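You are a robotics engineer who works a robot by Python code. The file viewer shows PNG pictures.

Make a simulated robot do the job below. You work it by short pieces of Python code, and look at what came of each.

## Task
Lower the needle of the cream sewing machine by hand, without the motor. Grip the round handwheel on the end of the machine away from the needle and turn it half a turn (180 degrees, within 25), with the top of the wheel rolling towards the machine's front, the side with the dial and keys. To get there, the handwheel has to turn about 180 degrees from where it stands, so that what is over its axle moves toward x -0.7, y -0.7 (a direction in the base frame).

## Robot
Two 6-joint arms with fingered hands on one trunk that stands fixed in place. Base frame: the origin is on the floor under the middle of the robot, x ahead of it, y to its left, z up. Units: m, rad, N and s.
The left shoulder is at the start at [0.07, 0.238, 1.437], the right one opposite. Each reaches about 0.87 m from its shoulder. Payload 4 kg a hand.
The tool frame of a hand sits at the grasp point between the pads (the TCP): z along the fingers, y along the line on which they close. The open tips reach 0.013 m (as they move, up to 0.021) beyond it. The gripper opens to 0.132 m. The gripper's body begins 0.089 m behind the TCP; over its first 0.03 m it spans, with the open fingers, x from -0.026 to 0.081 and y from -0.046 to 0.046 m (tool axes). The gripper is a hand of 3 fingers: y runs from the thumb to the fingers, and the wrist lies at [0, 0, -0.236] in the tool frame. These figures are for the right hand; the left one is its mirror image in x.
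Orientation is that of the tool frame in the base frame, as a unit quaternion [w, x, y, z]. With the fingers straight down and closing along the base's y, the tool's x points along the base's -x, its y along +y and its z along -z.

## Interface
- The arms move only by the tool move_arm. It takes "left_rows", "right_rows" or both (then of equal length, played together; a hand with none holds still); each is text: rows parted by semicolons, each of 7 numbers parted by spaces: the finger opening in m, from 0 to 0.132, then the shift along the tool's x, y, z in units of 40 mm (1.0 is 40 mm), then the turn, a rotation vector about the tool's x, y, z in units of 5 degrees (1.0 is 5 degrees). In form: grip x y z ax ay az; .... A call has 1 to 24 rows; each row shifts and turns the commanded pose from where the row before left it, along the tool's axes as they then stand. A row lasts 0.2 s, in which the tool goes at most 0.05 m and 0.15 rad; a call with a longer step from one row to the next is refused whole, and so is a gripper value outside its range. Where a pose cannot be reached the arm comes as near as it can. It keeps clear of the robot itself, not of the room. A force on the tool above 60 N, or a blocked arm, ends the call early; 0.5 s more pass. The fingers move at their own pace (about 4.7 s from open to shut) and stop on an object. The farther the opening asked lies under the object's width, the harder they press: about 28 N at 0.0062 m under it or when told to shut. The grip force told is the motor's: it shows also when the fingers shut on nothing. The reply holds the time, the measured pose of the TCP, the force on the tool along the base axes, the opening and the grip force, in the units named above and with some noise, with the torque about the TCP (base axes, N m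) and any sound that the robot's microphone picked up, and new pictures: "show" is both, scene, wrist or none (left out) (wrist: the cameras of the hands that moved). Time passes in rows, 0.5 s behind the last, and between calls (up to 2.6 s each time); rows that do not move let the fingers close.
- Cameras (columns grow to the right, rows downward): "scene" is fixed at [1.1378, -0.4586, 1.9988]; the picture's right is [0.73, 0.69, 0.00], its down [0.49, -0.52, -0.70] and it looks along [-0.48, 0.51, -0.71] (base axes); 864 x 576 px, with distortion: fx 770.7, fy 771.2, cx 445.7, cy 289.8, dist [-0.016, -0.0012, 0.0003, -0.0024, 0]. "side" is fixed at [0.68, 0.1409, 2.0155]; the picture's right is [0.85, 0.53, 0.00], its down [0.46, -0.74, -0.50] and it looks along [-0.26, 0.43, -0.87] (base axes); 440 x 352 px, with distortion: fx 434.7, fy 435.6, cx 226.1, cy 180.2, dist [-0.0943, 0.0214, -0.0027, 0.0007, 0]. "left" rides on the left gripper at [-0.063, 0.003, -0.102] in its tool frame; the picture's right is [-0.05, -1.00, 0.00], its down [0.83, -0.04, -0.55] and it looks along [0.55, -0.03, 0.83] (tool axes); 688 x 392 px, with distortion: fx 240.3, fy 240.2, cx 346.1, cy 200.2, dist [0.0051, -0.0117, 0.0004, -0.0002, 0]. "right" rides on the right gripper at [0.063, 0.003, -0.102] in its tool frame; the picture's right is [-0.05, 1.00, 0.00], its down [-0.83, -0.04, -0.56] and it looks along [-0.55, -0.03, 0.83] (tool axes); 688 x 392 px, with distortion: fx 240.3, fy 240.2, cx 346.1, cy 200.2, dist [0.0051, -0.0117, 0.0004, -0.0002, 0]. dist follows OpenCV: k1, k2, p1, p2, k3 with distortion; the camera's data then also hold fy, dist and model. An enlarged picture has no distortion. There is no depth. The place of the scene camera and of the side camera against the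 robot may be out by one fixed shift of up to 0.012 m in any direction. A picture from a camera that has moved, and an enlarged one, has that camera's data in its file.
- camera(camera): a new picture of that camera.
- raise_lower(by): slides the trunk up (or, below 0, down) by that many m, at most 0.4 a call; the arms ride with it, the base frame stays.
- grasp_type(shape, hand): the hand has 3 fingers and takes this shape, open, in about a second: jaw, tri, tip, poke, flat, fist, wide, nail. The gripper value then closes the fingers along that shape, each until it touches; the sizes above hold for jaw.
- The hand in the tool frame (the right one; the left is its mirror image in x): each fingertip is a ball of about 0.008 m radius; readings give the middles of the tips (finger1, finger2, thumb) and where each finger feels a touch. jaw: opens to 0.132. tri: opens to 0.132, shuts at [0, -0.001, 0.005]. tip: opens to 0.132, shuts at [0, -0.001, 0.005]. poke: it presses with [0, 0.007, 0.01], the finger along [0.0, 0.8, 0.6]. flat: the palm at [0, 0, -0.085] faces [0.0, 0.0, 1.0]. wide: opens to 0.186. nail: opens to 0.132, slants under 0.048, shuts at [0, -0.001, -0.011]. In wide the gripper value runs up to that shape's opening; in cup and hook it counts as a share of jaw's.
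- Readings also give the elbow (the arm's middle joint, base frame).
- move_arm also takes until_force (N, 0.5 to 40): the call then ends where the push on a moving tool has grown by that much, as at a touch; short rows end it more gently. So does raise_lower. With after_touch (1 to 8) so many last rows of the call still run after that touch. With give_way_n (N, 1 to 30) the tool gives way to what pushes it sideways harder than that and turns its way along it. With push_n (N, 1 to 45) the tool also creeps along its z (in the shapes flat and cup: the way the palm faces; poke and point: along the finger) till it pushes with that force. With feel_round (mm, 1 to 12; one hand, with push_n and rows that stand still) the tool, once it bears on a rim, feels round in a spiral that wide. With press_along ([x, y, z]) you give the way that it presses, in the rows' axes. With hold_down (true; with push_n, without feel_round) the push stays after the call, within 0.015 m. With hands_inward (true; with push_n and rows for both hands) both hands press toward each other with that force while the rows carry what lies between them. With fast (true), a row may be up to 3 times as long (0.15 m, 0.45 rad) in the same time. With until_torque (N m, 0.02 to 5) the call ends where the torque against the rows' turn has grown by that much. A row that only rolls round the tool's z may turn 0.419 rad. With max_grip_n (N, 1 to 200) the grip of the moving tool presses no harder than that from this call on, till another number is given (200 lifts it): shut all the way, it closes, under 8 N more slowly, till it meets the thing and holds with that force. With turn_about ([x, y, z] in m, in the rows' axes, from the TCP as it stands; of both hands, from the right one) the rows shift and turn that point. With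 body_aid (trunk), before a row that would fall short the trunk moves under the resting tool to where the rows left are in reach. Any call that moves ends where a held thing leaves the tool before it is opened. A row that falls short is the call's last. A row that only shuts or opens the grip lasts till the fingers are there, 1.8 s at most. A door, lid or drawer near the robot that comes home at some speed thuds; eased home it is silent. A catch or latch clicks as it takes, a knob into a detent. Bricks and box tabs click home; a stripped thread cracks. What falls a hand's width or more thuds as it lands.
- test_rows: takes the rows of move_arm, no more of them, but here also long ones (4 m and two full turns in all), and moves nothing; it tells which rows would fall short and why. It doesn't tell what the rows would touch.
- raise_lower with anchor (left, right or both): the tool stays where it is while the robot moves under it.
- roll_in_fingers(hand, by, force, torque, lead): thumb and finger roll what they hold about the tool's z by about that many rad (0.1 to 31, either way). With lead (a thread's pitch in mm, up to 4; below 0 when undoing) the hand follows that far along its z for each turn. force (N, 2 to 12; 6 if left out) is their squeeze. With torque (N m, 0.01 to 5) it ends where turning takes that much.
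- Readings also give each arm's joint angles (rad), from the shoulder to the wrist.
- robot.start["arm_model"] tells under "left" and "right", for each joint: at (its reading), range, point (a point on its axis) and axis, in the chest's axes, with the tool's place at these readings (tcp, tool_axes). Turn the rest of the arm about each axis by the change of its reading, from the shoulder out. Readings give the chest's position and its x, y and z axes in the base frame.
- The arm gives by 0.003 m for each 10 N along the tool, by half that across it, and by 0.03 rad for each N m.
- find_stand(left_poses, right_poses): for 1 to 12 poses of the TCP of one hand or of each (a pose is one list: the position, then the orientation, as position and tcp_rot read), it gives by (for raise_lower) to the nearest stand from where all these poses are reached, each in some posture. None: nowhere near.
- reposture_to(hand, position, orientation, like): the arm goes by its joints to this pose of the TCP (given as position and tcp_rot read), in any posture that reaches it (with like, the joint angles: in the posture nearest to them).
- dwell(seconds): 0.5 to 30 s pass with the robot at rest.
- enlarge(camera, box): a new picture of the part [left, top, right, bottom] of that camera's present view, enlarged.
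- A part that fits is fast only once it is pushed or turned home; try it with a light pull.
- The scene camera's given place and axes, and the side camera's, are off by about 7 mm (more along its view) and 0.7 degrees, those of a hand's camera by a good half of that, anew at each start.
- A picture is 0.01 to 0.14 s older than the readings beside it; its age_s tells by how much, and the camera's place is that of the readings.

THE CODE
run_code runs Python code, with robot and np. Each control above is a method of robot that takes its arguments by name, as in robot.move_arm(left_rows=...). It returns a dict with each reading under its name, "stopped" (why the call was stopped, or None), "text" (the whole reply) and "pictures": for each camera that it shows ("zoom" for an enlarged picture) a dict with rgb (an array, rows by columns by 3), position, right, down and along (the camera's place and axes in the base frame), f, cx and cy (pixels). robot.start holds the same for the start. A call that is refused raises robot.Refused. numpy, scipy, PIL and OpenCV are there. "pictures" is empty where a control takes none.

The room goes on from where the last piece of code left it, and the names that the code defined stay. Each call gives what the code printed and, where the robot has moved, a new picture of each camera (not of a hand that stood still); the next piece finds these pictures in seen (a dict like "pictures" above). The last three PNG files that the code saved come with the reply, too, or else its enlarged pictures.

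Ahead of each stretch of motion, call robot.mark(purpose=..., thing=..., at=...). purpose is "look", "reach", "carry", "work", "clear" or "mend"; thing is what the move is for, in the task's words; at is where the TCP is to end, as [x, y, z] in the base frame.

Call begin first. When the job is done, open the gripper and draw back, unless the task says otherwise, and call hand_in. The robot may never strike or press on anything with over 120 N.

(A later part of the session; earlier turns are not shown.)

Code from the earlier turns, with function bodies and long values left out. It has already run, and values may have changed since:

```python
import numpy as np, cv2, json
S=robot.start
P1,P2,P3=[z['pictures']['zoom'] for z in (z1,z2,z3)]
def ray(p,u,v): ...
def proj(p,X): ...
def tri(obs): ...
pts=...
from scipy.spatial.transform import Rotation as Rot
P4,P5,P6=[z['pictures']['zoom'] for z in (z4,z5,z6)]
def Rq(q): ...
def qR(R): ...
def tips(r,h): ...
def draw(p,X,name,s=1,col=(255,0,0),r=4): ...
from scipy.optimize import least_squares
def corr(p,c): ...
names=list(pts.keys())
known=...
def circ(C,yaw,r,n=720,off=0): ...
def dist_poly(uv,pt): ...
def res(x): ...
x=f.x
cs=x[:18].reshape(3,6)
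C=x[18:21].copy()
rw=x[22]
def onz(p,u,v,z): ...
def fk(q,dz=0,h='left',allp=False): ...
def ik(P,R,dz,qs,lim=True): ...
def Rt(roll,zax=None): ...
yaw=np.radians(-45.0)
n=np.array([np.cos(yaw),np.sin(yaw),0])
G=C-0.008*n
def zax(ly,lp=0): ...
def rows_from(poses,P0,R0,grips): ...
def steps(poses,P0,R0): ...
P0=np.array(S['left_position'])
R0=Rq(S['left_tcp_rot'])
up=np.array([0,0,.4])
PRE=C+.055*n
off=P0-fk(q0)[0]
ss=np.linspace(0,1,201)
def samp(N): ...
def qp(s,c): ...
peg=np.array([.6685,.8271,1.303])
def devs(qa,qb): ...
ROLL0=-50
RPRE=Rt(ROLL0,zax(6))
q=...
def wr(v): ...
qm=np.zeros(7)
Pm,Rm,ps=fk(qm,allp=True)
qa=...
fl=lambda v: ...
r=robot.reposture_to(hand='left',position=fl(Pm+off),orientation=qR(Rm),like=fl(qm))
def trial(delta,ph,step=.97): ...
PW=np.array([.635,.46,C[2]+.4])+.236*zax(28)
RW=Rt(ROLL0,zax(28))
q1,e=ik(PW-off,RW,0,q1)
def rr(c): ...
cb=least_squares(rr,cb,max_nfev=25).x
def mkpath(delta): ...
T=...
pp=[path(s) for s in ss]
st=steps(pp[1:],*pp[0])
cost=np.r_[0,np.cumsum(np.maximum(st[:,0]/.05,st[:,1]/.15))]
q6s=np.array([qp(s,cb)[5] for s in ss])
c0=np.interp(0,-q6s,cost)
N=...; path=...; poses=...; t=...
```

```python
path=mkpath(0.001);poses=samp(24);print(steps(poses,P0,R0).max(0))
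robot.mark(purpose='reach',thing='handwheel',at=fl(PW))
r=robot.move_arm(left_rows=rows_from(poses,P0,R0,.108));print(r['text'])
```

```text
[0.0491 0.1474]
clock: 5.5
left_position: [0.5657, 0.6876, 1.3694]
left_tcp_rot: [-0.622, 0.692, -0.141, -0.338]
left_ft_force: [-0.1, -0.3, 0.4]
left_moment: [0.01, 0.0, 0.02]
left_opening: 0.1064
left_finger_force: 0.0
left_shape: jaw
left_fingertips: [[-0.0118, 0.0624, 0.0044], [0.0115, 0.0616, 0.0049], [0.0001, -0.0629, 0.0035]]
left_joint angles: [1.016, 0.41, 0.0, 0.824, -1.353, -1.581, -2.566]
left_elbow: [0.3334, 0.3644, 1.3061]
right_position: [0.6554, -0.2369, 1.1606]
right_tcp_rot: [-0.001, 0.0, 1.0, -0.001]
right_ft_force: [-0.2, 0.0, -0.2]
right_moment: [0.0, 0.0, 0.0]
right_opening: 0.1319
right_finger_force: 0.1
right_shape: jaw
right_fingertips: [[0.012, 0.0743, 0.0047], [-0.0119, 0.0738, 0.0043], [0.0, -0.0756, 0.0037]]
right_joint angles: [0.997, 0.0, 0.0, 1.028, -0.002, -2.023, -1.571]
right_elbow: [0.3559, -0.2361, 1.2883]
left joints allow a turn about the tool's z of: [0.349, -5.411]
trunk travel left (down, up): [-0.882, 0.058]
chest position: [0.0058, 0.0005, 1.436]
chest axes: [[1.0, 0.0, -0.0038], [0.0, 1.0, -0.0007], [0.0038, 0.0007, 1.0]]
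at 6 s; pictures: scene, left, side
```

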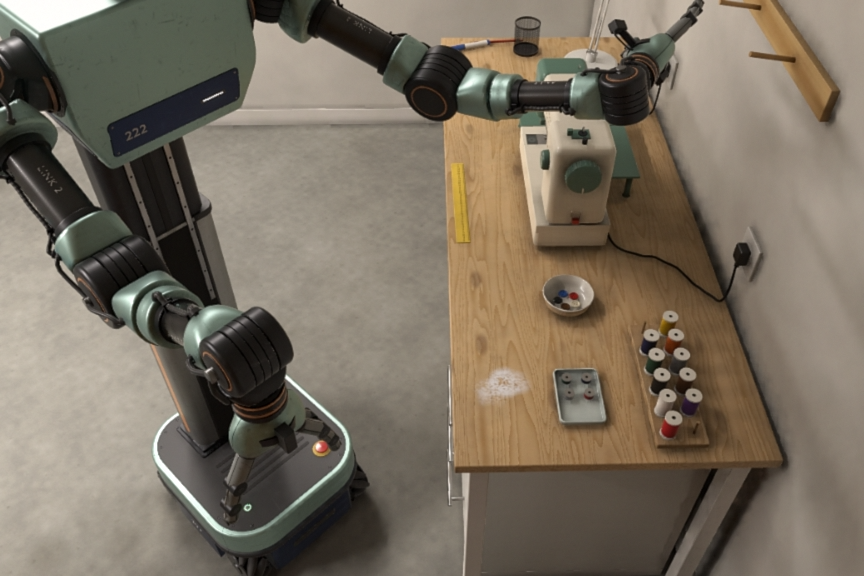

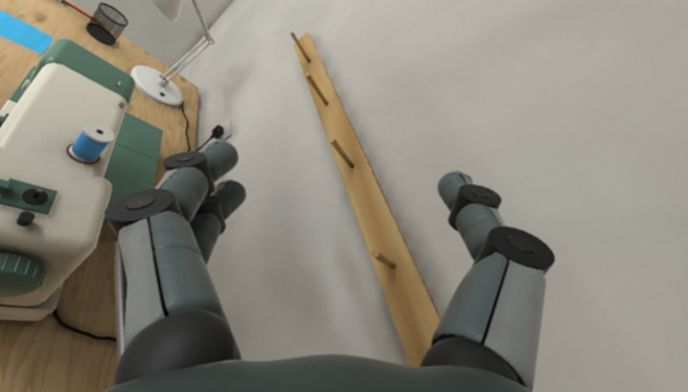

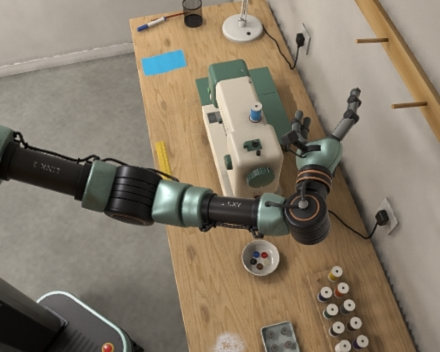

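```python
LA=seen['left'];rA=r
robot.mark(purpose='reach',thing='handwheel',at=fl(PW-up))
r=robot.raise_lower(by=-0.4);print(r['text'])
```

```text
clock: 10.9
left_position: [0.5667, 0.6863, 0.9708]
left_tcp_rot: [-0.622, 0.692, -0.141, -0.338]
left_ft_force: [0.0, 0.4, 0.9]
left_moment: [0.0, 0.02, 0.0]
left_opening: 0.1064
left_finger_force: 0.0
left_shape: jaw
left_fingertips: [[-0.0118, 0.0624, 0.0044], [0.0115, 0.0616, 0.0049], [0.0001, -0.0629, 0.0035]]
left_joint angles: [1.021, 0.408, 0.0, 0.815, -1.356, -1.58, -2.562]
left_elbow: [0.3384, 0.367, 0.909]
right_position: [0.656, -0.2375, 0.7606]
right_tcp_rot: [-0.001, 0.0, 1.0, -0.001]
right_ft_force: [-0.7, -0.5, 0.5]
right_moment: [-0.02, 0.02, -0.02]
right_opening: 0.1319
right_finger_force: 0.0
right_shape: jaw
right_fingertips: [[0.012, 0.0743, 0.0047], [-0.0119, 0.0738, 0.0043], [0.0, -0.0756, 0.0037]]
right_joint angles: [1.0, 0.0, 0.0, 1.025, -0.002, -2.023, -1.571]
right_elbow: [0.3586, -0.2385, 0.8882]
trunk travel left (down, up): [-0.482, 0.458]
chest position: [0.0034, 0.0002, 1.0362]
chest axes: [[1.0, 0.0, -0.0037], [0.0, 1.0, -0.0007], [0.0037, 0.0007, 1.0]]
at 11 s; pictures: scene, right, left, side
```

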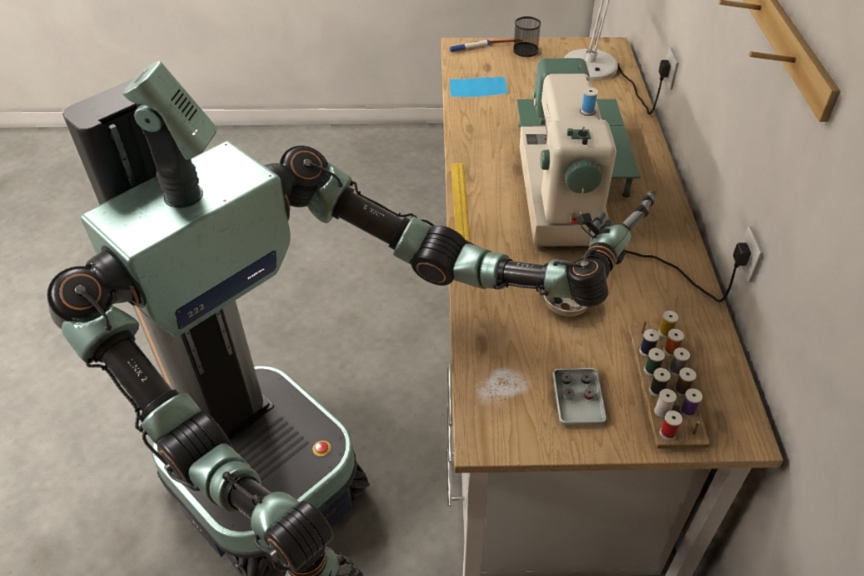

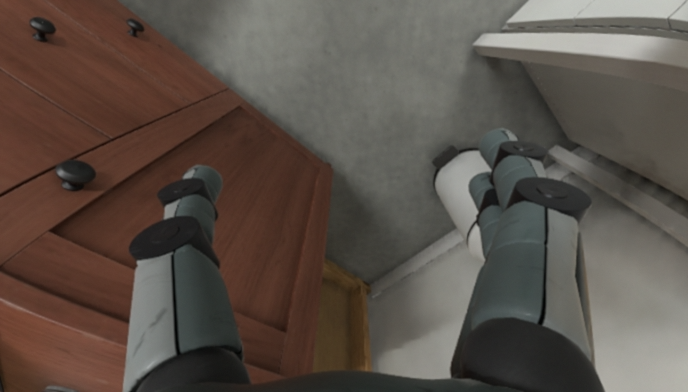

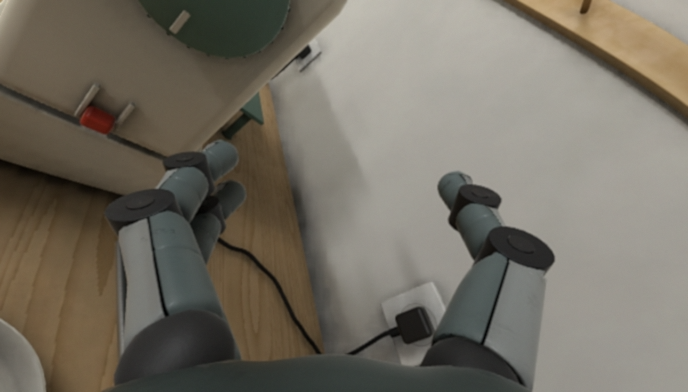

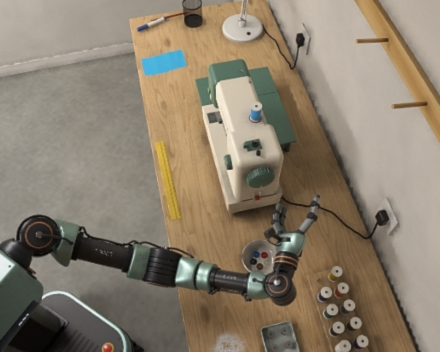

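```python
LB=seen['left'];rB=r
ZB=robot.enlarge(camera='left',box=[60,0,306,140])['pictures']['zoom']
X=x[23:].reshape(-1,3)
draw(ZB,np.r_[circ(C,yaw,rw,90),X[[0,1,2,5,6]]],'z0.png',s=2,r=2)
ZBs=robot.enlarge(camera='scene',box=[555,150,675,230])['pictures']['zoom']
ZBd=robot.enlarge(camera='side',box=[240,160,330,232])['pictures']['zoom']
print(draw(corr(ZBs,cs[0]),tips(r,'left'),'z1.png'),draw(corr(ZBd,cs[1]),tips(r,'left'),'z2.png',2))
```

```text
[[341.8918 467.5315]
 [394.4916 521.6496]
 [694.5537 322.7046]] [[191.0649 226.8409]
 [219.9525 244.5541]
 [374.0499 192.0017]]
at 11 s; pictures: z0.png, z1.png, z2.png
```

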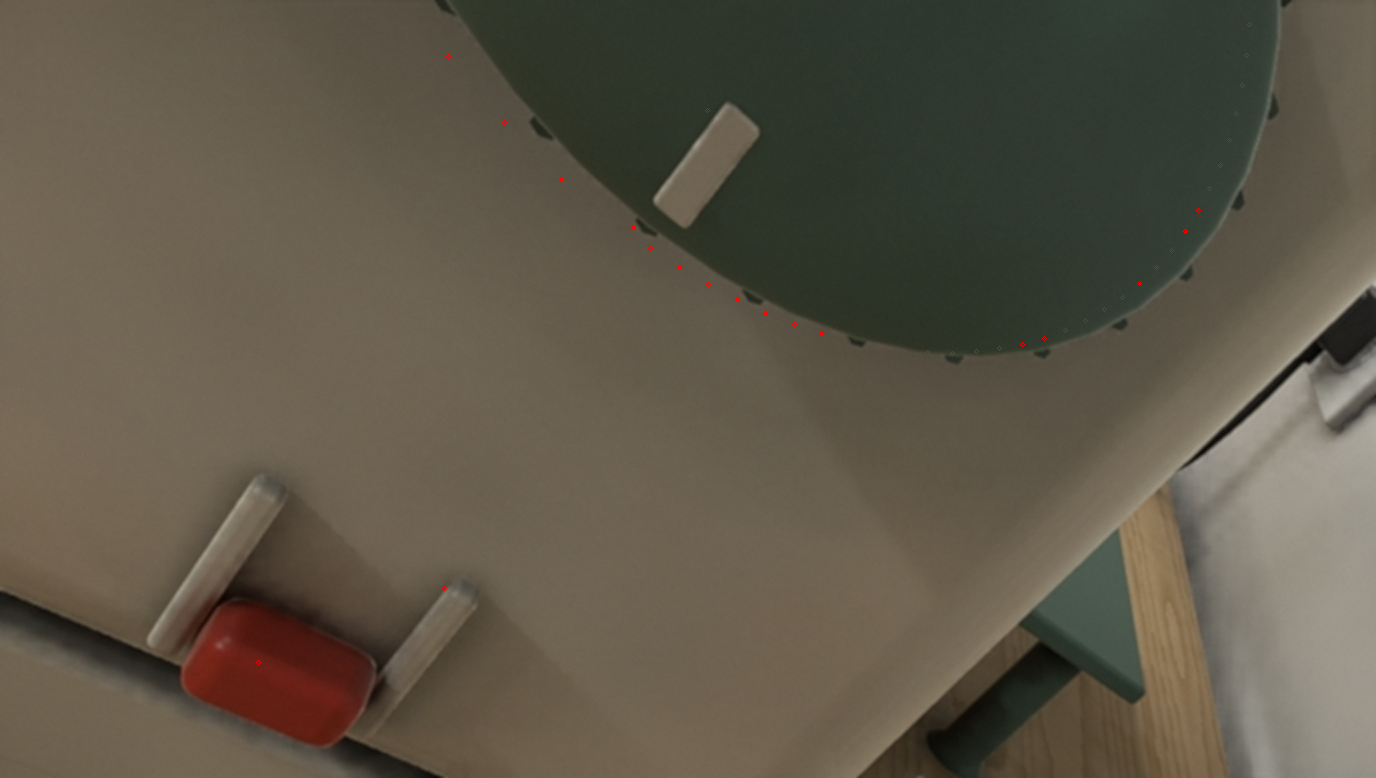

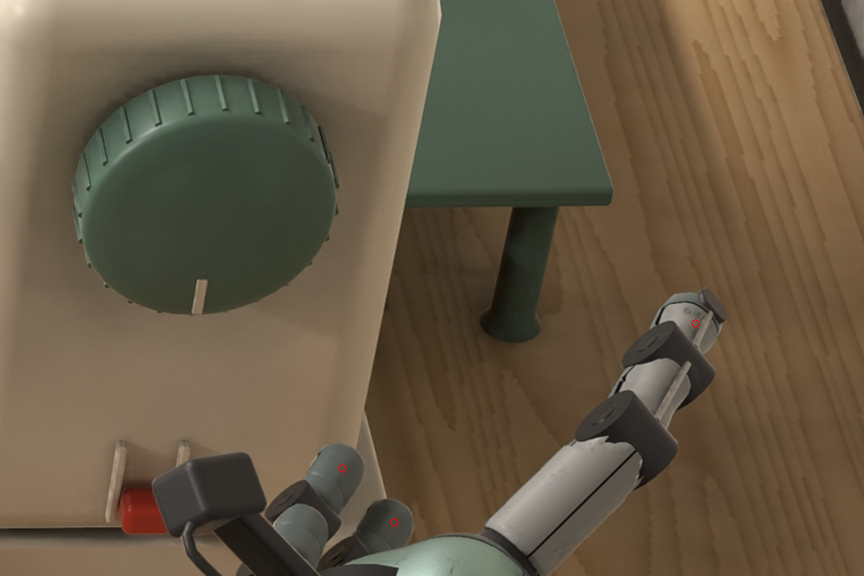

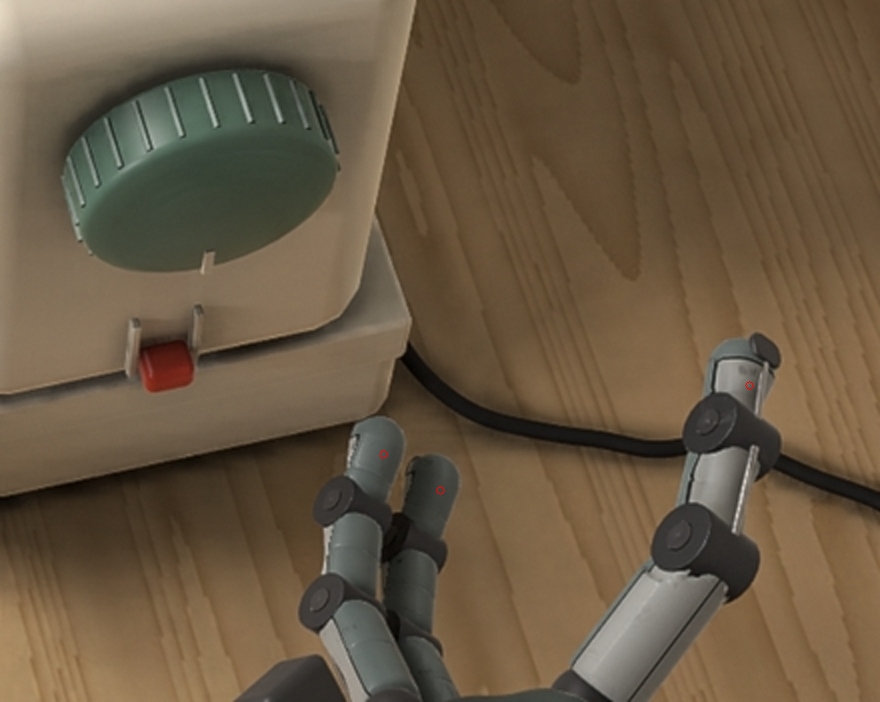

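```python
h=np.array([-n[1],n[0],0])
def cur(r): return np.array(r['left_position']),Rq(r['left_tcp_rot'])
def ease(N): 
    s=np.linspace(0,1,N+1)[1:];return s*s*(3-2*s)
def arc(Pa,Ra,Pb,Rb,N,L=.236):
    rv=Rot.from_matrix(Ra.T@Rb).as_rotvec();Wa=Pa-L*Ra[:,2];Wb=Pb-L*Rb[:,2];o=[]
    for s in ease(N):
        R=Ra@Rot.from_rotvec(rv*s).as_matrix();o.append((Wa+(Wb-Wa)*s+L*R[:,2],R))
    return o
Pa,Ra=cur(r);PRE=C+.025*n+.002*h;RPRE=Rt(ROLL0)
poses=arc(Pa,Ra,PRE,RPRE,8);rows=rows_from(poses,Pa,Ra,.102);print(steps(poses,Pa,Ra).max(0))
t=robot.test_rows(left_rows=rows);print(t['text']);assert t['text'].startswith('every')
robot.mark(purpose='reach',thing='handwheel',at=fl(PRE))
r=robot.move_arm(left_rows=rows);print(r['text']);rC=r
ZC=robot.enlarge(camera='left',box=[200,60,492,226])['pictures']['zoom']
draw(ZC,np.r_[circ(C,yaw,rw,90),X[[0,1,2,5,6]]],'z0.png',s=2,r=2)
ZCs=robot.enlarge(camera='scene',box=[522,140,642,220])['pictures']['zoom']
ZCd=robot.enlarge(camera='side',box=[220,145,310,217])['pictures']['zoom']
print(draw(corr(ZCs,cs[0]),tips(r,'left'),'z1.png'),draw(corr(ZCd,cs[1]),tips(r,'left'),'z2.png',2))
```

```text
[0.0196 0.0897]
every row is in reach
left fingertips at the last pose, as now bent (base frame): [[0.424, 0.653, 0.93], [0.437, 0.666, 0.915], [0.488, 0.715, 1.018]]
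clock: 13.6
left_position: [0.4621, 0.6839, 0.9701]
left_tcp_rot: [-0.52, 0.708, 0.031, -0.478]
left_ft_force: [0.0, 0.6, -0.7]
left_moment: [-0.02, 0.01, 0.02]
left_opening: 0.0996
left_finger_force: 0.1
left_shape: jaw
left_fingertips: [[-0.0119, 0.0593, 0.0049], [0.0118, 0.0594, 0.0042], [-0.001, -0.0598, 0.0037]]
left_joint angles: [1.126, 0.483, 0.0, 0.595, -1.438, -1.946, -2.473]
left_elbow: [0.3379, 0.3876, 0.9428]
right_position: [0.6568, -0.2374, 0.7614]
right_tcp_rot: [-0.001, 0.0, 1.0, -0.001]
right_ft_force: [0.5, 0.4, 0.3]
right_moment: [-0.01, 0.01, -0.02]
right_opening: 0.1319
right_finger_force: 0.0
right_shape: jaw
right_fingertips: [[0.012, 0.0743, 0.0047], [-0.0119, 0.0738, 0.0043], [0.0, -0.0756, 0.0037]]
right_joint angles: [1.0, 0.0, 0.0, 1.021, -0.002, -2.019, -1.571]
right_elbow: [0.3586, -0.2385, 0.8882]
left joints allow a turn about the tool's z of: [0.524, -5.411]
trunk travel left (down, up): [-0.482, 0.458]
chest position: [0.0034, 0.0004, 1.0361]
chest axes: [[1.0, 0.0, -0.0036], [0.0, 1.0, -0.0009], [0.0036, 0.0009, 1.0]]
[[283.0483 430.1262]
 [337.2753 470.1713]
 [606.738  202.5327]] [[128.5646 252.4456]
 [157.852  259.6289]
 [285.1079 149.8457]]
at 14 s; pictures: scene, left, side, z0.png, z1.png, z2.png
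```

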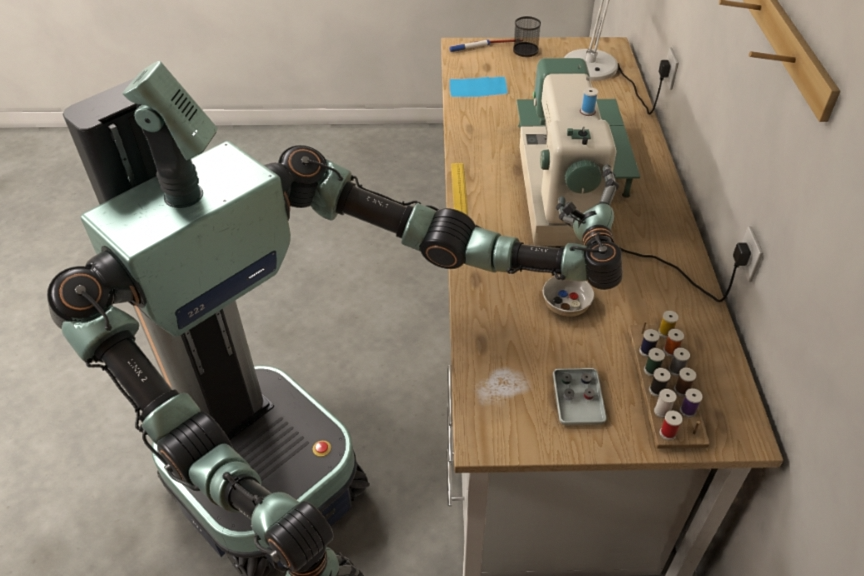

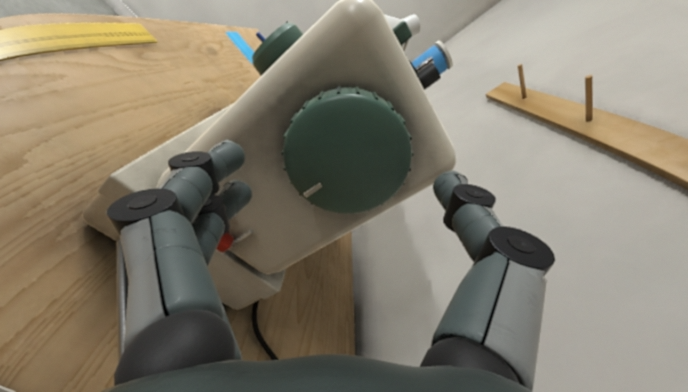

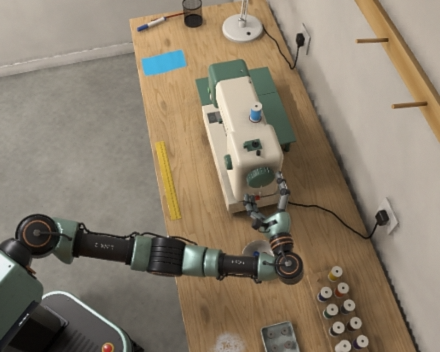

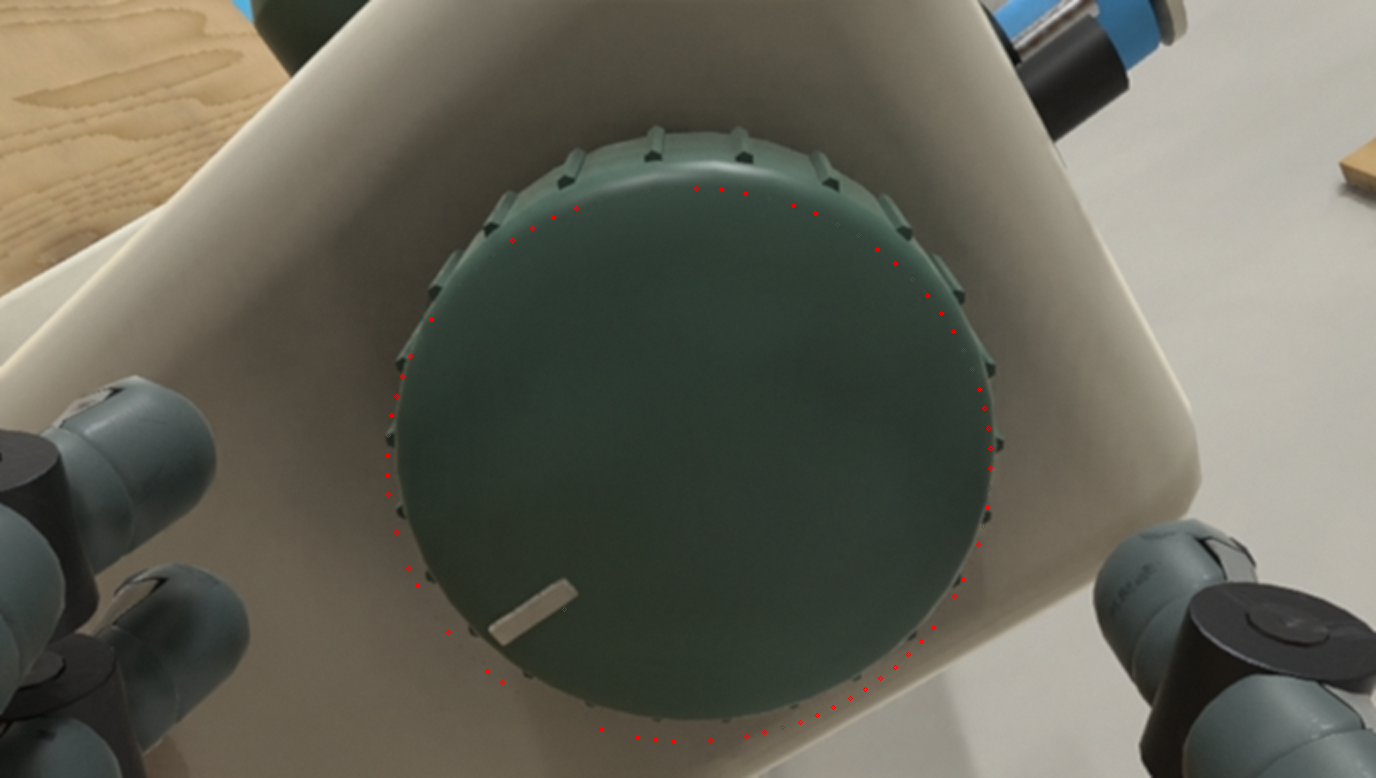

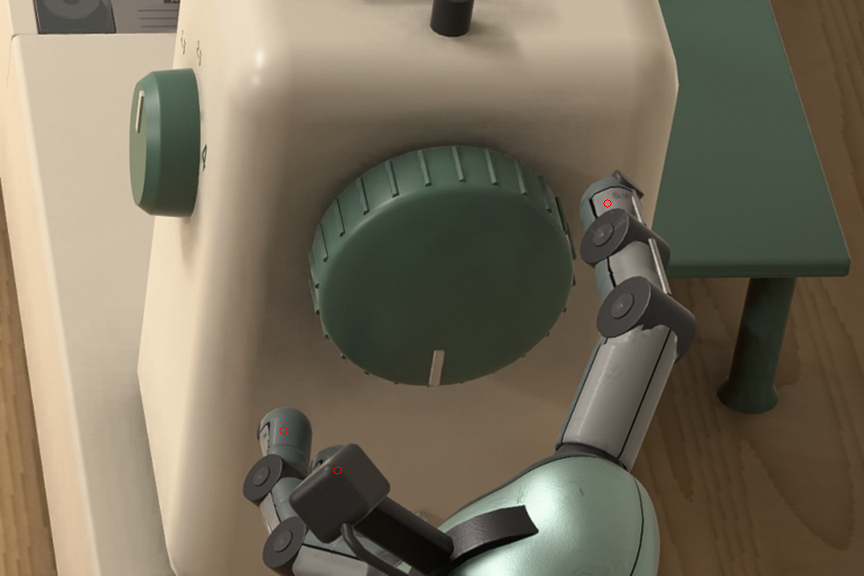

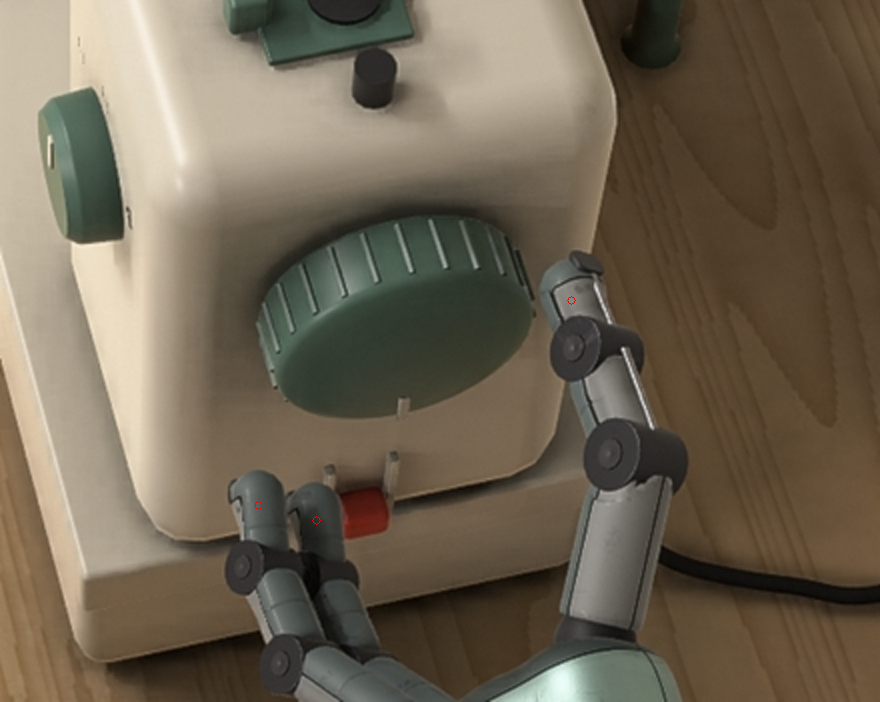

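```python
hf=lambda l:(np.array(l,float)+.5)/2-.5
ribC=hf([(653,156),(744,157),(831,184),(904,232),(959,297),(990,370),(999,444),(987,517),(958,581),(913,636),(857,678),(794,705),(726,719),(657,718),(590,703),(527,674),(472,631),(429,576),(400,512),(390,439),(401,364),(434,293),(491,229),(566,182)])
ribB=hf([(445,6),(540,128),(646,228),(753,297),(857,341),(954,358),(1042,353),(1120,324),(1187,273),(1239,201),(1274,106)])
rib6=np.array([(177,119),(209,157),(253,196),(305,233),(360,265),(413,290),(460,305),(498,312),(526,310)],float)
ribS=np.array([(333,235),(362,211),(394,194),(427,184),(462,181),(495,184),(525,195)],float)
ribD=hf([(291,333),(314,314),(343,296),(377,281),(411,271),(446,267),(477,267),(504,274)])
tipobs=[('h',ZC,rC,0,hf((150,452))),('h',ZC,rC,1,hf((188,627))),('h',ZC,rC,2,hf((1163,595))),
 (0,ZCs,rC,0,(286,433)),(0,ZCs,rC,2,(607,204)),(0,ZBs,rB,0,(338,469)),(0,ZBs,rB,1,(389,525)),(0,ZBs,rB,2,(688,319)),
 (1,ZCd,rC,0,hf((259,495))),(1,ZCd,rC,1,hf((317,507))),(1,ZCd,rC,2,hf((568,286))),(1,ZBd,rB,0,hf((379,442))),(1,ZBd,rB,1,hf((435,478))),(1,ZBd,rB,2,hf((737,366)))]
def hcorr(p,rd,c,e=np.zeros(6)):
    R=Rq(rd['left_tcp_rot']);return corr(p,np.r_[R@c[:3]+e[:3],R@c[3:]+e[3:]])
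def ribs(Cc,yw,rr_,ph):
    a=np.array([np.cos(yw),np.sin(yw),0]);hh=np.array([-a[1],a[0],0]);t=ph+np.arange(24)*np.pi/12
    return Cc+rr_*(np.outer(np.cos(t),hh)+np.outer(np.sin(t),[0,0,1]))
def cams(x):
    c=x[:18].reshape(3,6);e=x[24:42].reshape(3,6)
    return [(hcorr(ZC,rC,c[2],e[2]),ribC,1.),(hcorr(ZB,rB,c[2],e[1]),ribB,1.5),(hcorr(P6,S,c[2],e[0]),rib6,2.),(corr(ZCs,c[0]),ribS,2.),(corr(ZCd,c[1]),ribD,1.5)]
x1=np.r_[cs[0],cs[1],np.zeros(6),C-.002*n+[0,0,.002],yaw,.0385,0,np.zeros(18),X.ravel()]
RB=ribs(x1[18:21],*x1[21:24]);asg=[np.linalg.norm(proj(p,RB)[None]-o[:,None],axis=2).argmin(1) for p,o,_ in cams(x1)];print(asg)
extra=[(ZB,rB,1,0,hf((743,116))),(ZB,rB,1,1,hf((670,215))),(ZC,rC,2,0,hf((572,586))),(ZC,rC,2,1,hf((495,637))),(ZB,rB,1,5,hf((267,487))),(ZB,rB,1,6,hf((462,590)))]
def res2(x):
    c=x[:18].reshape(3,6);e=x[24:42].reshape(3,6);XX=x[42:].reshape(-1,3);o=[]
    o+=list(c[0]/np.array([.008]*3+[.009]*3))+list(c[1]/np.array([.008]*3+[.009]*3))+list(c[2]/np.array([.003]*3+[.005]*3))+list((e/np.array([.0008]*3+[.002]*3)).ravel())
    for ci,p,Xk,uv in known: o+=list((proj(corr(p,c[ci]),Xk)[0]-uv)/(p['f']*.0015))
    for ci,p,rd,k,uv in tipobs:
        if ci=='h': o+=list((proj(hcorr(p,rd,c[2]),tips(rd,'left')[k])[0]-uv)/6)
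        else: o+=list((proj(corr(p,c[ci]),tips(rd,'left')[k]+e[2 if rd is rC else 1][:3])[0]-uv)/(p['f']*.001))
    for i,k in enumerate(names):
        for ci,p in enumerate((corr(P1,c[0]),corr(P2,c[1]),hcorr(P3,S,c[2],e[0]))): o+=list((proj(p,XX[i])[0]-pts[k][ci])/2)
    for p,rd,j,i,uv in extra: o+=list((proj(hcorr(p,rd,c[2],e[j]),XX[i])[0]-uv)/3)
    RB=ribs(x[18:21],*x[21:24])
    for (p,ob,sg),a in zip(cams(x),asg): o+=list(((proj(p,RB[a])-ob)/sg).ravel())
    return np.array(o)
f2=least_squares(res2,x1,x_scale=.01);x2=f2.x
print(x2[:18].reshape(3,6),x2[18:21],np.degrees(x2[21]),x2[22],np.degrees(x2[23]),x2[24:42].reshape(3,6),np.sqrt(np.mean(f2.fun**2)),np.abs(f2.fun).max())
print(np.sqrt(np.diag(np.linalg.inv(f2.jac.T@f2.jac)))[18:24])
C2=x2[18:21];XX=x2[42:].reshape(-1,3)
for k,v in zip(names,XX): print(k,np.array([(v-C2)@n,(v-C2)@h,(v-C2)[2]]))
Pa,Ra=cur(rC);print('rib-end centre in tool',Ra.T@(C2-Pa),'tool z',Ra[:,2])
```

```text
[array([10,  9,  8,  7,  6,  5,  4,  3,  2,  1,  0, 23, 22, 21, 20, 19, 18,
       17, 16, 15, 14, 13, 12, 11]), array([16, 17, 18, 19, 20, 21, 22, 23,  0,  1,  2]), array([ 4,  5,  6,  7,  8,  9, 10, 12, 13]), array([10,  9,  8,  7,  6,  5,  4]), array([10,  9,  8,  7,  6,  5,  4,  3])]
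[[ 0.0009  0.0044 -0.0069 -0.0097 -0.0093  0.0066]
 [ 0.0026 -0.0009 -0.0042 -0.004   0.0051 -0.0055]
 [-0.0024 -0.0016 -0.0064  0.0043 -0.0006 -0.0044]] [0.4467 0.6977 0.9742] -46.32074647353708 0.03772791022699996 0.2751420952227263 [[ 0.0001 -0.001   0.0017 -0.0003 -0.0024  0.0019]
 [-0.0008  0.0002 -0.0004 -0.0002  0.0017 -0.0009]
 [ 0.0003  0.0006 -0.0008 -0.0001 -0.001  -0.0014]] 1.1116377768008585 10.90933694227948
[0.0006 0.0009 0.001  0.0054 0.0002 0.0032]
mark_in [ 0.0082 -0.0004 -0.0191]
mark_out [ 0.0062 -0.     -0.0328]
switch [-0.0116 -0.0016 -0.125 ]
pin [-0.077   0.0001  0.079 ]
black_top [-0.0464 -0.0001  0.0716]
guardL [-0.0194 -0.0103 -0.1056]
guardR [-0.0184  0.0092 -0.1049]
rib-end centre in tool [-0.0036 -0.0025  0.0207] tool z [-0.7083  0.7059 -0.0033]
at 14 s; pictures: none, as the robot has not moved
```

```python
best=None
for s0 in(4,5):
    asg[2]=np.arange(s0,s0+9);f2=least_squares(res2,x1,x_scale=.01);print(s0,f2.cost)
    if best is None or f2.cost<best[0].cost: best=(f2,s0)
f2=best[0];asg[2]=np.arange(best[1],best[1]+9);x2=f2.x
print(x2[:18].reshape(3,6),x2[18:21],np.degrees(x2[21]),x2[22],np.degrees(x2[23]),x2[24:42].reshape(3,6),np.sqrt(np.mean(f2.fun**2)),np.abs(f2.fun).max())
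print(np.sqrt(np.diag(np.linalg.inv(f2.jac.T@f2.jac)))[18:24])
C2=x2[18:21];XX=x2[42:].reshape(-1,3);c2=x2[:18].reshape(3,6);e2=x2[24:42].reshape(3,6)
for k,v in zip(names,XX): print(k,np.array([(v-C2)@n,(v-C2)@h,(v-C2)[2]]))
print('rib-end centre in tool',Ra.T@(C2-Pa-e2[2][:3]),'tool z',Ra[:,2])
# rib length from the side view (top rib)
zt_=C2[2]+x2[22];a=onz(corr(ZCd,c2[1]),*hf((411,271)),zt_);b=onz(corr(ZCd,c2[1]),*hf((396,222)),zt_);print('rib',(a-C2)@n,(b-C2)@n)
Qs=corr(S['pictures']['scene'],c2[0]);a=onz(Qs,456,466,.74);b=onz(Qs,442,38,.74);print('table yaw',np.degrees(np.arctan2(*(a-b)[[1,0]])))
Q1=corr(P1,c2[0]);a=onz(Q1,247,463,.82);b=onz(Q1,188,70,.82);print('machine yaw',np.degrees(np.arctan2(*(a-b)[[1,0]])))
```

```text
4 34.06207380283565
5 523.7678461169777
[[ 0.0024  0.0045 -0.0048 -0.0103 -0.0092  0.0072]
 [ 0.0051 -0.0026 -0.0016 -0.0035  0.007  -0.0055]
 [-0.0024 -0.0016 -0.0073  0.0024  0.0012 -0.002 ]] [0.4463 0.6983 0.974 ] -45.39139351203683 0.038372142043341544 0.03494670287935839 [[-0.0003 -0.0003  0.0004 -0.     -0.0002  0.0005]
 [-0.0004  0.0001 -0.0001  0.0004  0.0007 -0.0015]
 [ 0.0003  0.0002 -0.0001 -0.0002 -0.0006  0.0006]] 0.5241127202914037 3.549488802769474
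[0.0007 0.0009 0.001  0.0053 0.0002 0.0032]
mark_in [ 0.0072 -0.0002 -0.0196]
mark_out [ 0.005   0.0002 -0.0337]
switch [-0.0133 -0.0011 -0.1262]
pin [-0.0762  0.0001  0.0808]
black_top [-0.0461 -0.      0.0729]
guardL [-0.0208 -0.0103 -0.1072]
guardR [-0.0202  0.0096 -0.1069]
rib-end centre in tool [-0.0036 -0.0023  0.0214] tool z [-0.7083  0.7059 -0.0033]
rib -0.0004572414491846338 -0.016767911600742764
table yaw -45.18146068012227
machine yaw -45.25658380751322
at 14 s; pictures: none, as the robot has not moved
```

```python
yaw=np.radians(-45.25);n=np.array([np.cos(yaw),np.sin(yaw),0]);h=np.array([-n[1],n[0],0])
CW=C2-e2[2][:3];G=CW-.005*n;RG=Rt(ROLL0)
poses=[(Pa+(G-Pa)*s,Ra@Rot.from_rotvec(Rot.from_matrix(Ra.T@RG).as_rotvec()*s).as_matrix()) for s in(.3,.6,.85,1)]
robot.mark(purpose='reach',thing='handwheel',at=fl(G))
r=robot.move_arm(left_rows=rows_from(poses,Pa,Ra,.092),until_force=6);print(r['text']);print(G)
if not r['stopped']:
    r=robot.move_arm(left_rows='0.066 0 0 0 0 0 0; 0.066 0 0 0 0 0 0; 0.066 0 0 0 0 0 0',max_grip_n=22);print(r['text'])
rD=r
ZDs=robot.enlarge(camera='scene',box=[522,140,642,220])['pictures']['zoom']
ZDd=robot.enlarge(camera='side',box=[220,145,310,217])['pictures']['zoom']
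draw(corr(ZDs,c2[0]),tips(r,'left'),'z1.png');draw(corr(ZDd,c2[1]),tips(r,'left'),'z2.png',2)
```

```text
clock: 15.1
left_position: [0.4418, 0.7027, 0.9735]
left_tcp_rot: [-0.524, 0.707, 0.029, -0.474]
left_ft_force: [0.4, -0.2, -0.4]
left_moment: [0.0, 0.01, -0.01]
left_opening: 0.0894
left_finger_force: 0.0
left_shape: jaw
left_fingertips: [[-0.0127, 0.0539, 0.0051], [0.012, 0.0541, 0.0056], [-0.001, -0.0553, 0.0044]]
left_joint angles: [1.026, 0.543, 0.0, 0.761, -1.391, -1.934, -2.552]
left_elbow: [0.319, 0.403, 0.9206]
right_position: [0.6568, -0.2374, 0.7613]
right_tcp_rot: [-0.001, 0.0, 1.0, -0.001]
right_ft_force: [0.2, -0.7, -0.4]
right_moment: [-0.01, 0.0, -0.02]
right_opening: 0.1319
right_finger_force: 0.1
right_shape: jaw
right_fingertips: [[0.012, 0.0743, 0.0047], [-0.0119, 0.0738, 0.0043], [0.0, -0.0756, 0.0037]]
right_joint angles: [1.0, 0.0, 0.0, 1.019, -0.002, -2.019, -1.571]
right_elbow: [0.3586, -0.2385, 0.8882]
left joints allow a turn about the tool's z of: [0.349, -5.411]
trunk travel left (down, up): [-0.482, 0.458]
chest position: [0.0033, 0.0005, 1.0361]
chest axes: [[1.0, 0.0, -0.0036], [0.0, 1.0, -0.001], [0.0036, 0.001, 1.0]]
[0.4425 0.7016 0.9741]
clock: 16.8
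left_position: [0.442, 0.702, 0.974]
left_tcp_rot: [-0.524, 0.707, 0.029, -0.474]
left_ft_force: [2.2, 1.9, 2.4]
left_mean force: [1.13, 1.11, 1.95]
left_moment: [0.01, 0.0, -0.03]
left_opening: 0.0678
left_finger_force: 9.7
left_shape: jaw
left_fingertips: [[-0.0122, 0.0411, 0.0047], [0.0123, 0.0403, 0.0044], [-0.0008, -0.0437, 0.0042]]
left_touch: [[-0.0087, 0.0364, 0.0066], [0.0101, 0.0354, 0.0066], [-0.0002, -0.0383, 0.0049]]
left_joint angles: [1.03, 0.543, 0.0, 0.756, -1.393, -1.932, -2.55]
left_elbow: [0.3217, 0.4042, 0.9236]
right_position: [0.6569, -0.2375, 0.7612]
right_tcp_rot: [-0.001, 0.0, 1.0, -0.001]
right_ft_force: [0.3, -0.2, 0.0]
right_mean force: [-0.06, 0.02, 0.08]
right_moment: [0.0, 0.02, -0.03]
right_opening: 0.1319
right_finger_force: 0.0
right_shape: jaw
right_fingertips: [[0.012, 0.0743, 0.0047], [-0.0119, 0.0738, 0.0043], [0.0, -0.0756, 0.0037]]
right_joint angles: [1.0, 0.0, 0.0, 1.021, -0.002, -2.019, -1.571]
right_elbow: [0.3586, -0.2385, 0.8882]
left joints allow a turn about the tool's z of: [0.349, -5.411]
trunk travel left (down, up): [-0.482, 0.458]
chest position: [0.0034, 0.0003, 1.0361]
chest axes: [[1.0, -0.0001, -0.0037], [0.0001, 1.0, -0.0008], [0.0037, 0.0008, 1.0]]
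at 17 s; pictures: scene, left, side, z1.png, z2.png
```

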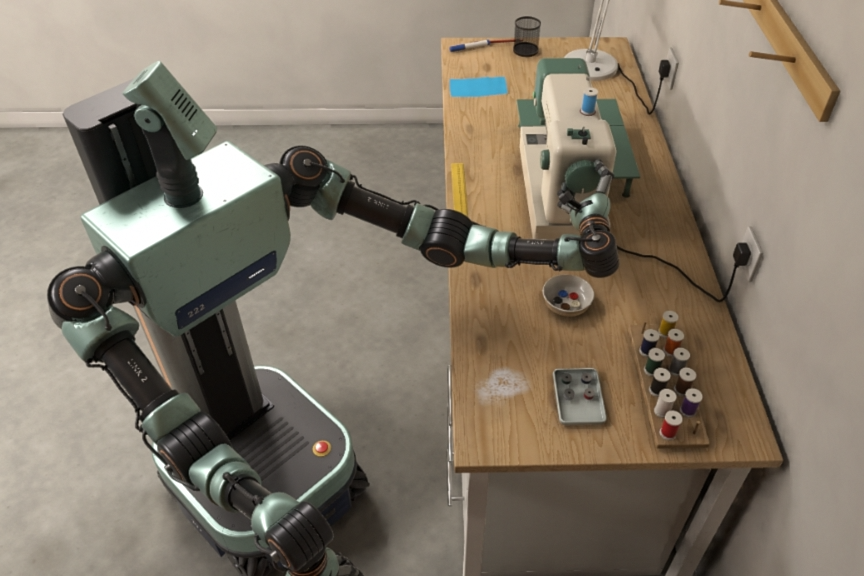

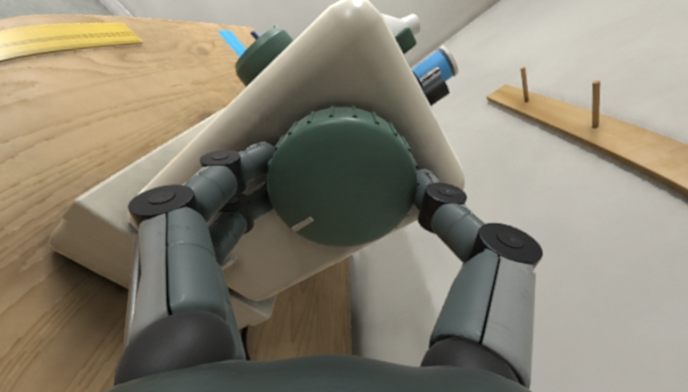

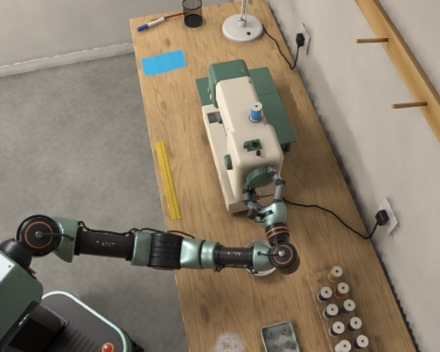

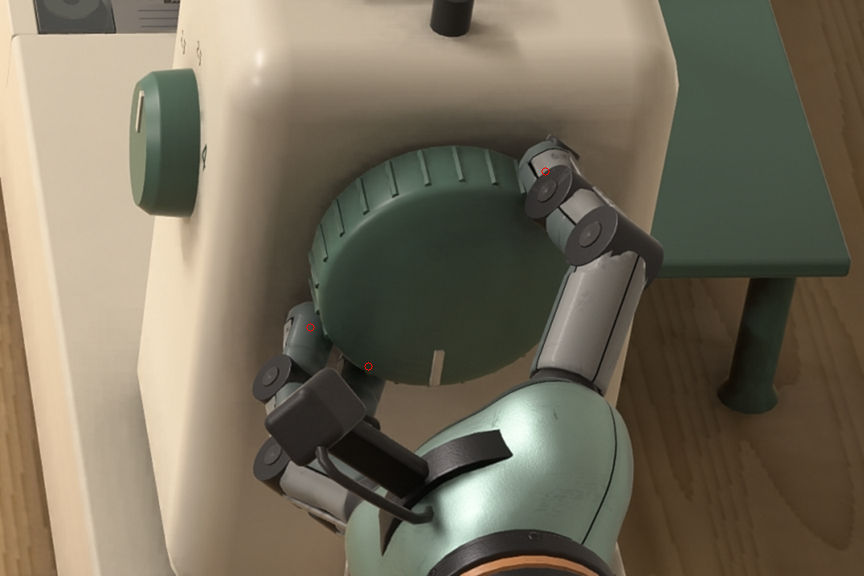

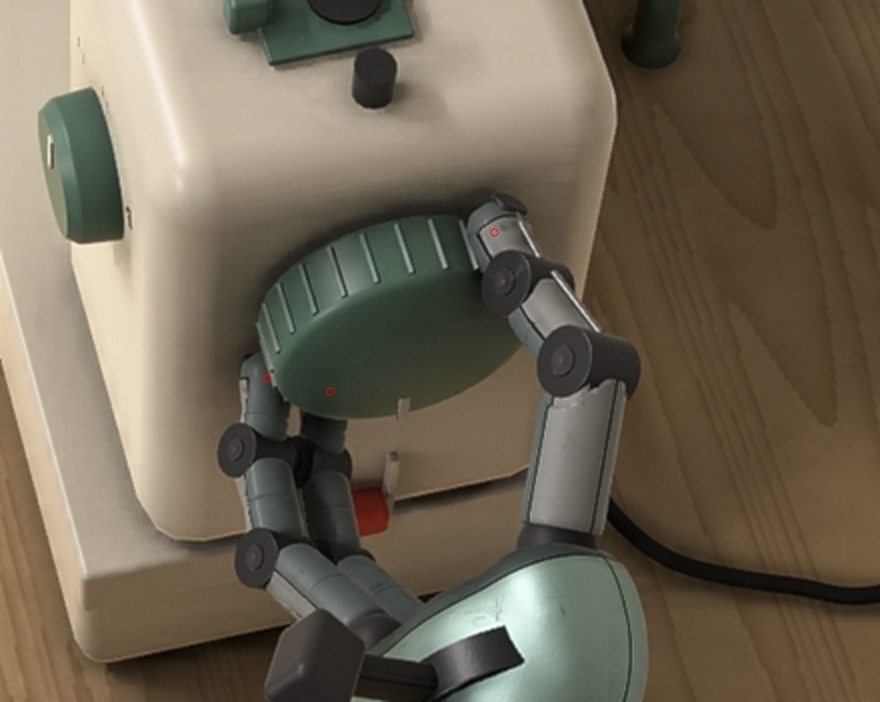

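```python
Pa,Ra=cur(r)
print('top moves toward',np.cross(-Ra[:,2],[0,0,1]))
degs=[0,4,7]+[8.4]*19+[6.4,3];print(sum(degs),len(degs))
rows='; '.join(f'0.060 0 0 0 0 0 {-d/5:.3f}' for d in degs)
t=robot.test_rows(left_rows=rows);print(t['text']);assert t['text'].startswith('every')
robot.mark(purpose='work',thing='handwheel',at=fl(Pa))
r=robot.move_arm(left_rows=rows,until_torque=1.0,turn_about=[-0.0003,-0.0008,0.0]);print(r['text']);rE=r
ZEs=robot.enlarge(camera='scene',box=[522,140,642,220])['pictures']['zoom']
ZEd=robot.enlarge(camera='side',box=[220,145,310,217])['pictures']['zoom']
```

```text
top moves toward [-0.7135 -0.7007  0.    ]
180.0 24
every row is in reach
left fingertips at the last pose, as now bent (base frame): [[0.464, 0.73, 0.998], [0.451, 0.717, 1.013], [0.419, 0.685, 0.94]]
clock: 22.0
left_position: [0.4427, 0.7025, 0.9749]
left_tcp_rot: [-0.478, -0.029, 0.706, 0.522]
left_ft_force: [0.0, -1.1, -2.5]
left_moment: [-0.05, -0.03, 0.05]
left_opening: 0.066
left_finger_force: 22.1
left_shape: jaw
left_fingertips: [[-0.0122, 0.0411, 0.0047], [0.0123, 0.0403, 0.0044], [-0.0002, -0.0421, 0.0038]]
left_touch: [[-0.0093, 0.0361, 0.0056], [0.0099, 0.0358, 0.0061], [-0.0009, -0.0361, 0.0048]]
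left_joint angles: [1.044, 0.541, 0.0, 0.731, -1.4, -1.934, 0.595]
left_elbow: [0.3222, 0.4005, 0.9245]
right_position: [0.6568, -0.2373, 0.7613]
right_tcp_rot: [-0.001, 0.0, 1.0, -0.001]
right_ft_force: [-0.4, 0.7, -0.4]
right_moment: [-0.02, -0.02, -0.04]
right_opening: 0.1319
right_finger_force: 0.1
right_shape: jaw
right_fingertips: [[0.012, 0.0743, 0.0047], [-0.0119, 0.0738, 0.0043], [0.0, -0.0756, 0.0037]]
right_joint angles: [1.0, 0.0, 0.0, 1.021, -0.002, -2.019, -1.571]
right_elbow: [0.3586, -0.2385, 0.8882]
left joints allow a turn about the tool's z of: [3.491, -2.269]
trunk travel left (down, up): [-0.482, 0.458]
chest position: [0.0035, 0.0007, 1.0361]
chest axes: [[1.0, 0.0001, -0.0038], [-0.0001, 1.0, -0.0012], [0.0038, 0.0012, 1.0]]
at 22 s; pictures: scene, left, side, 192_zoom.png, 193_zoom.png
```

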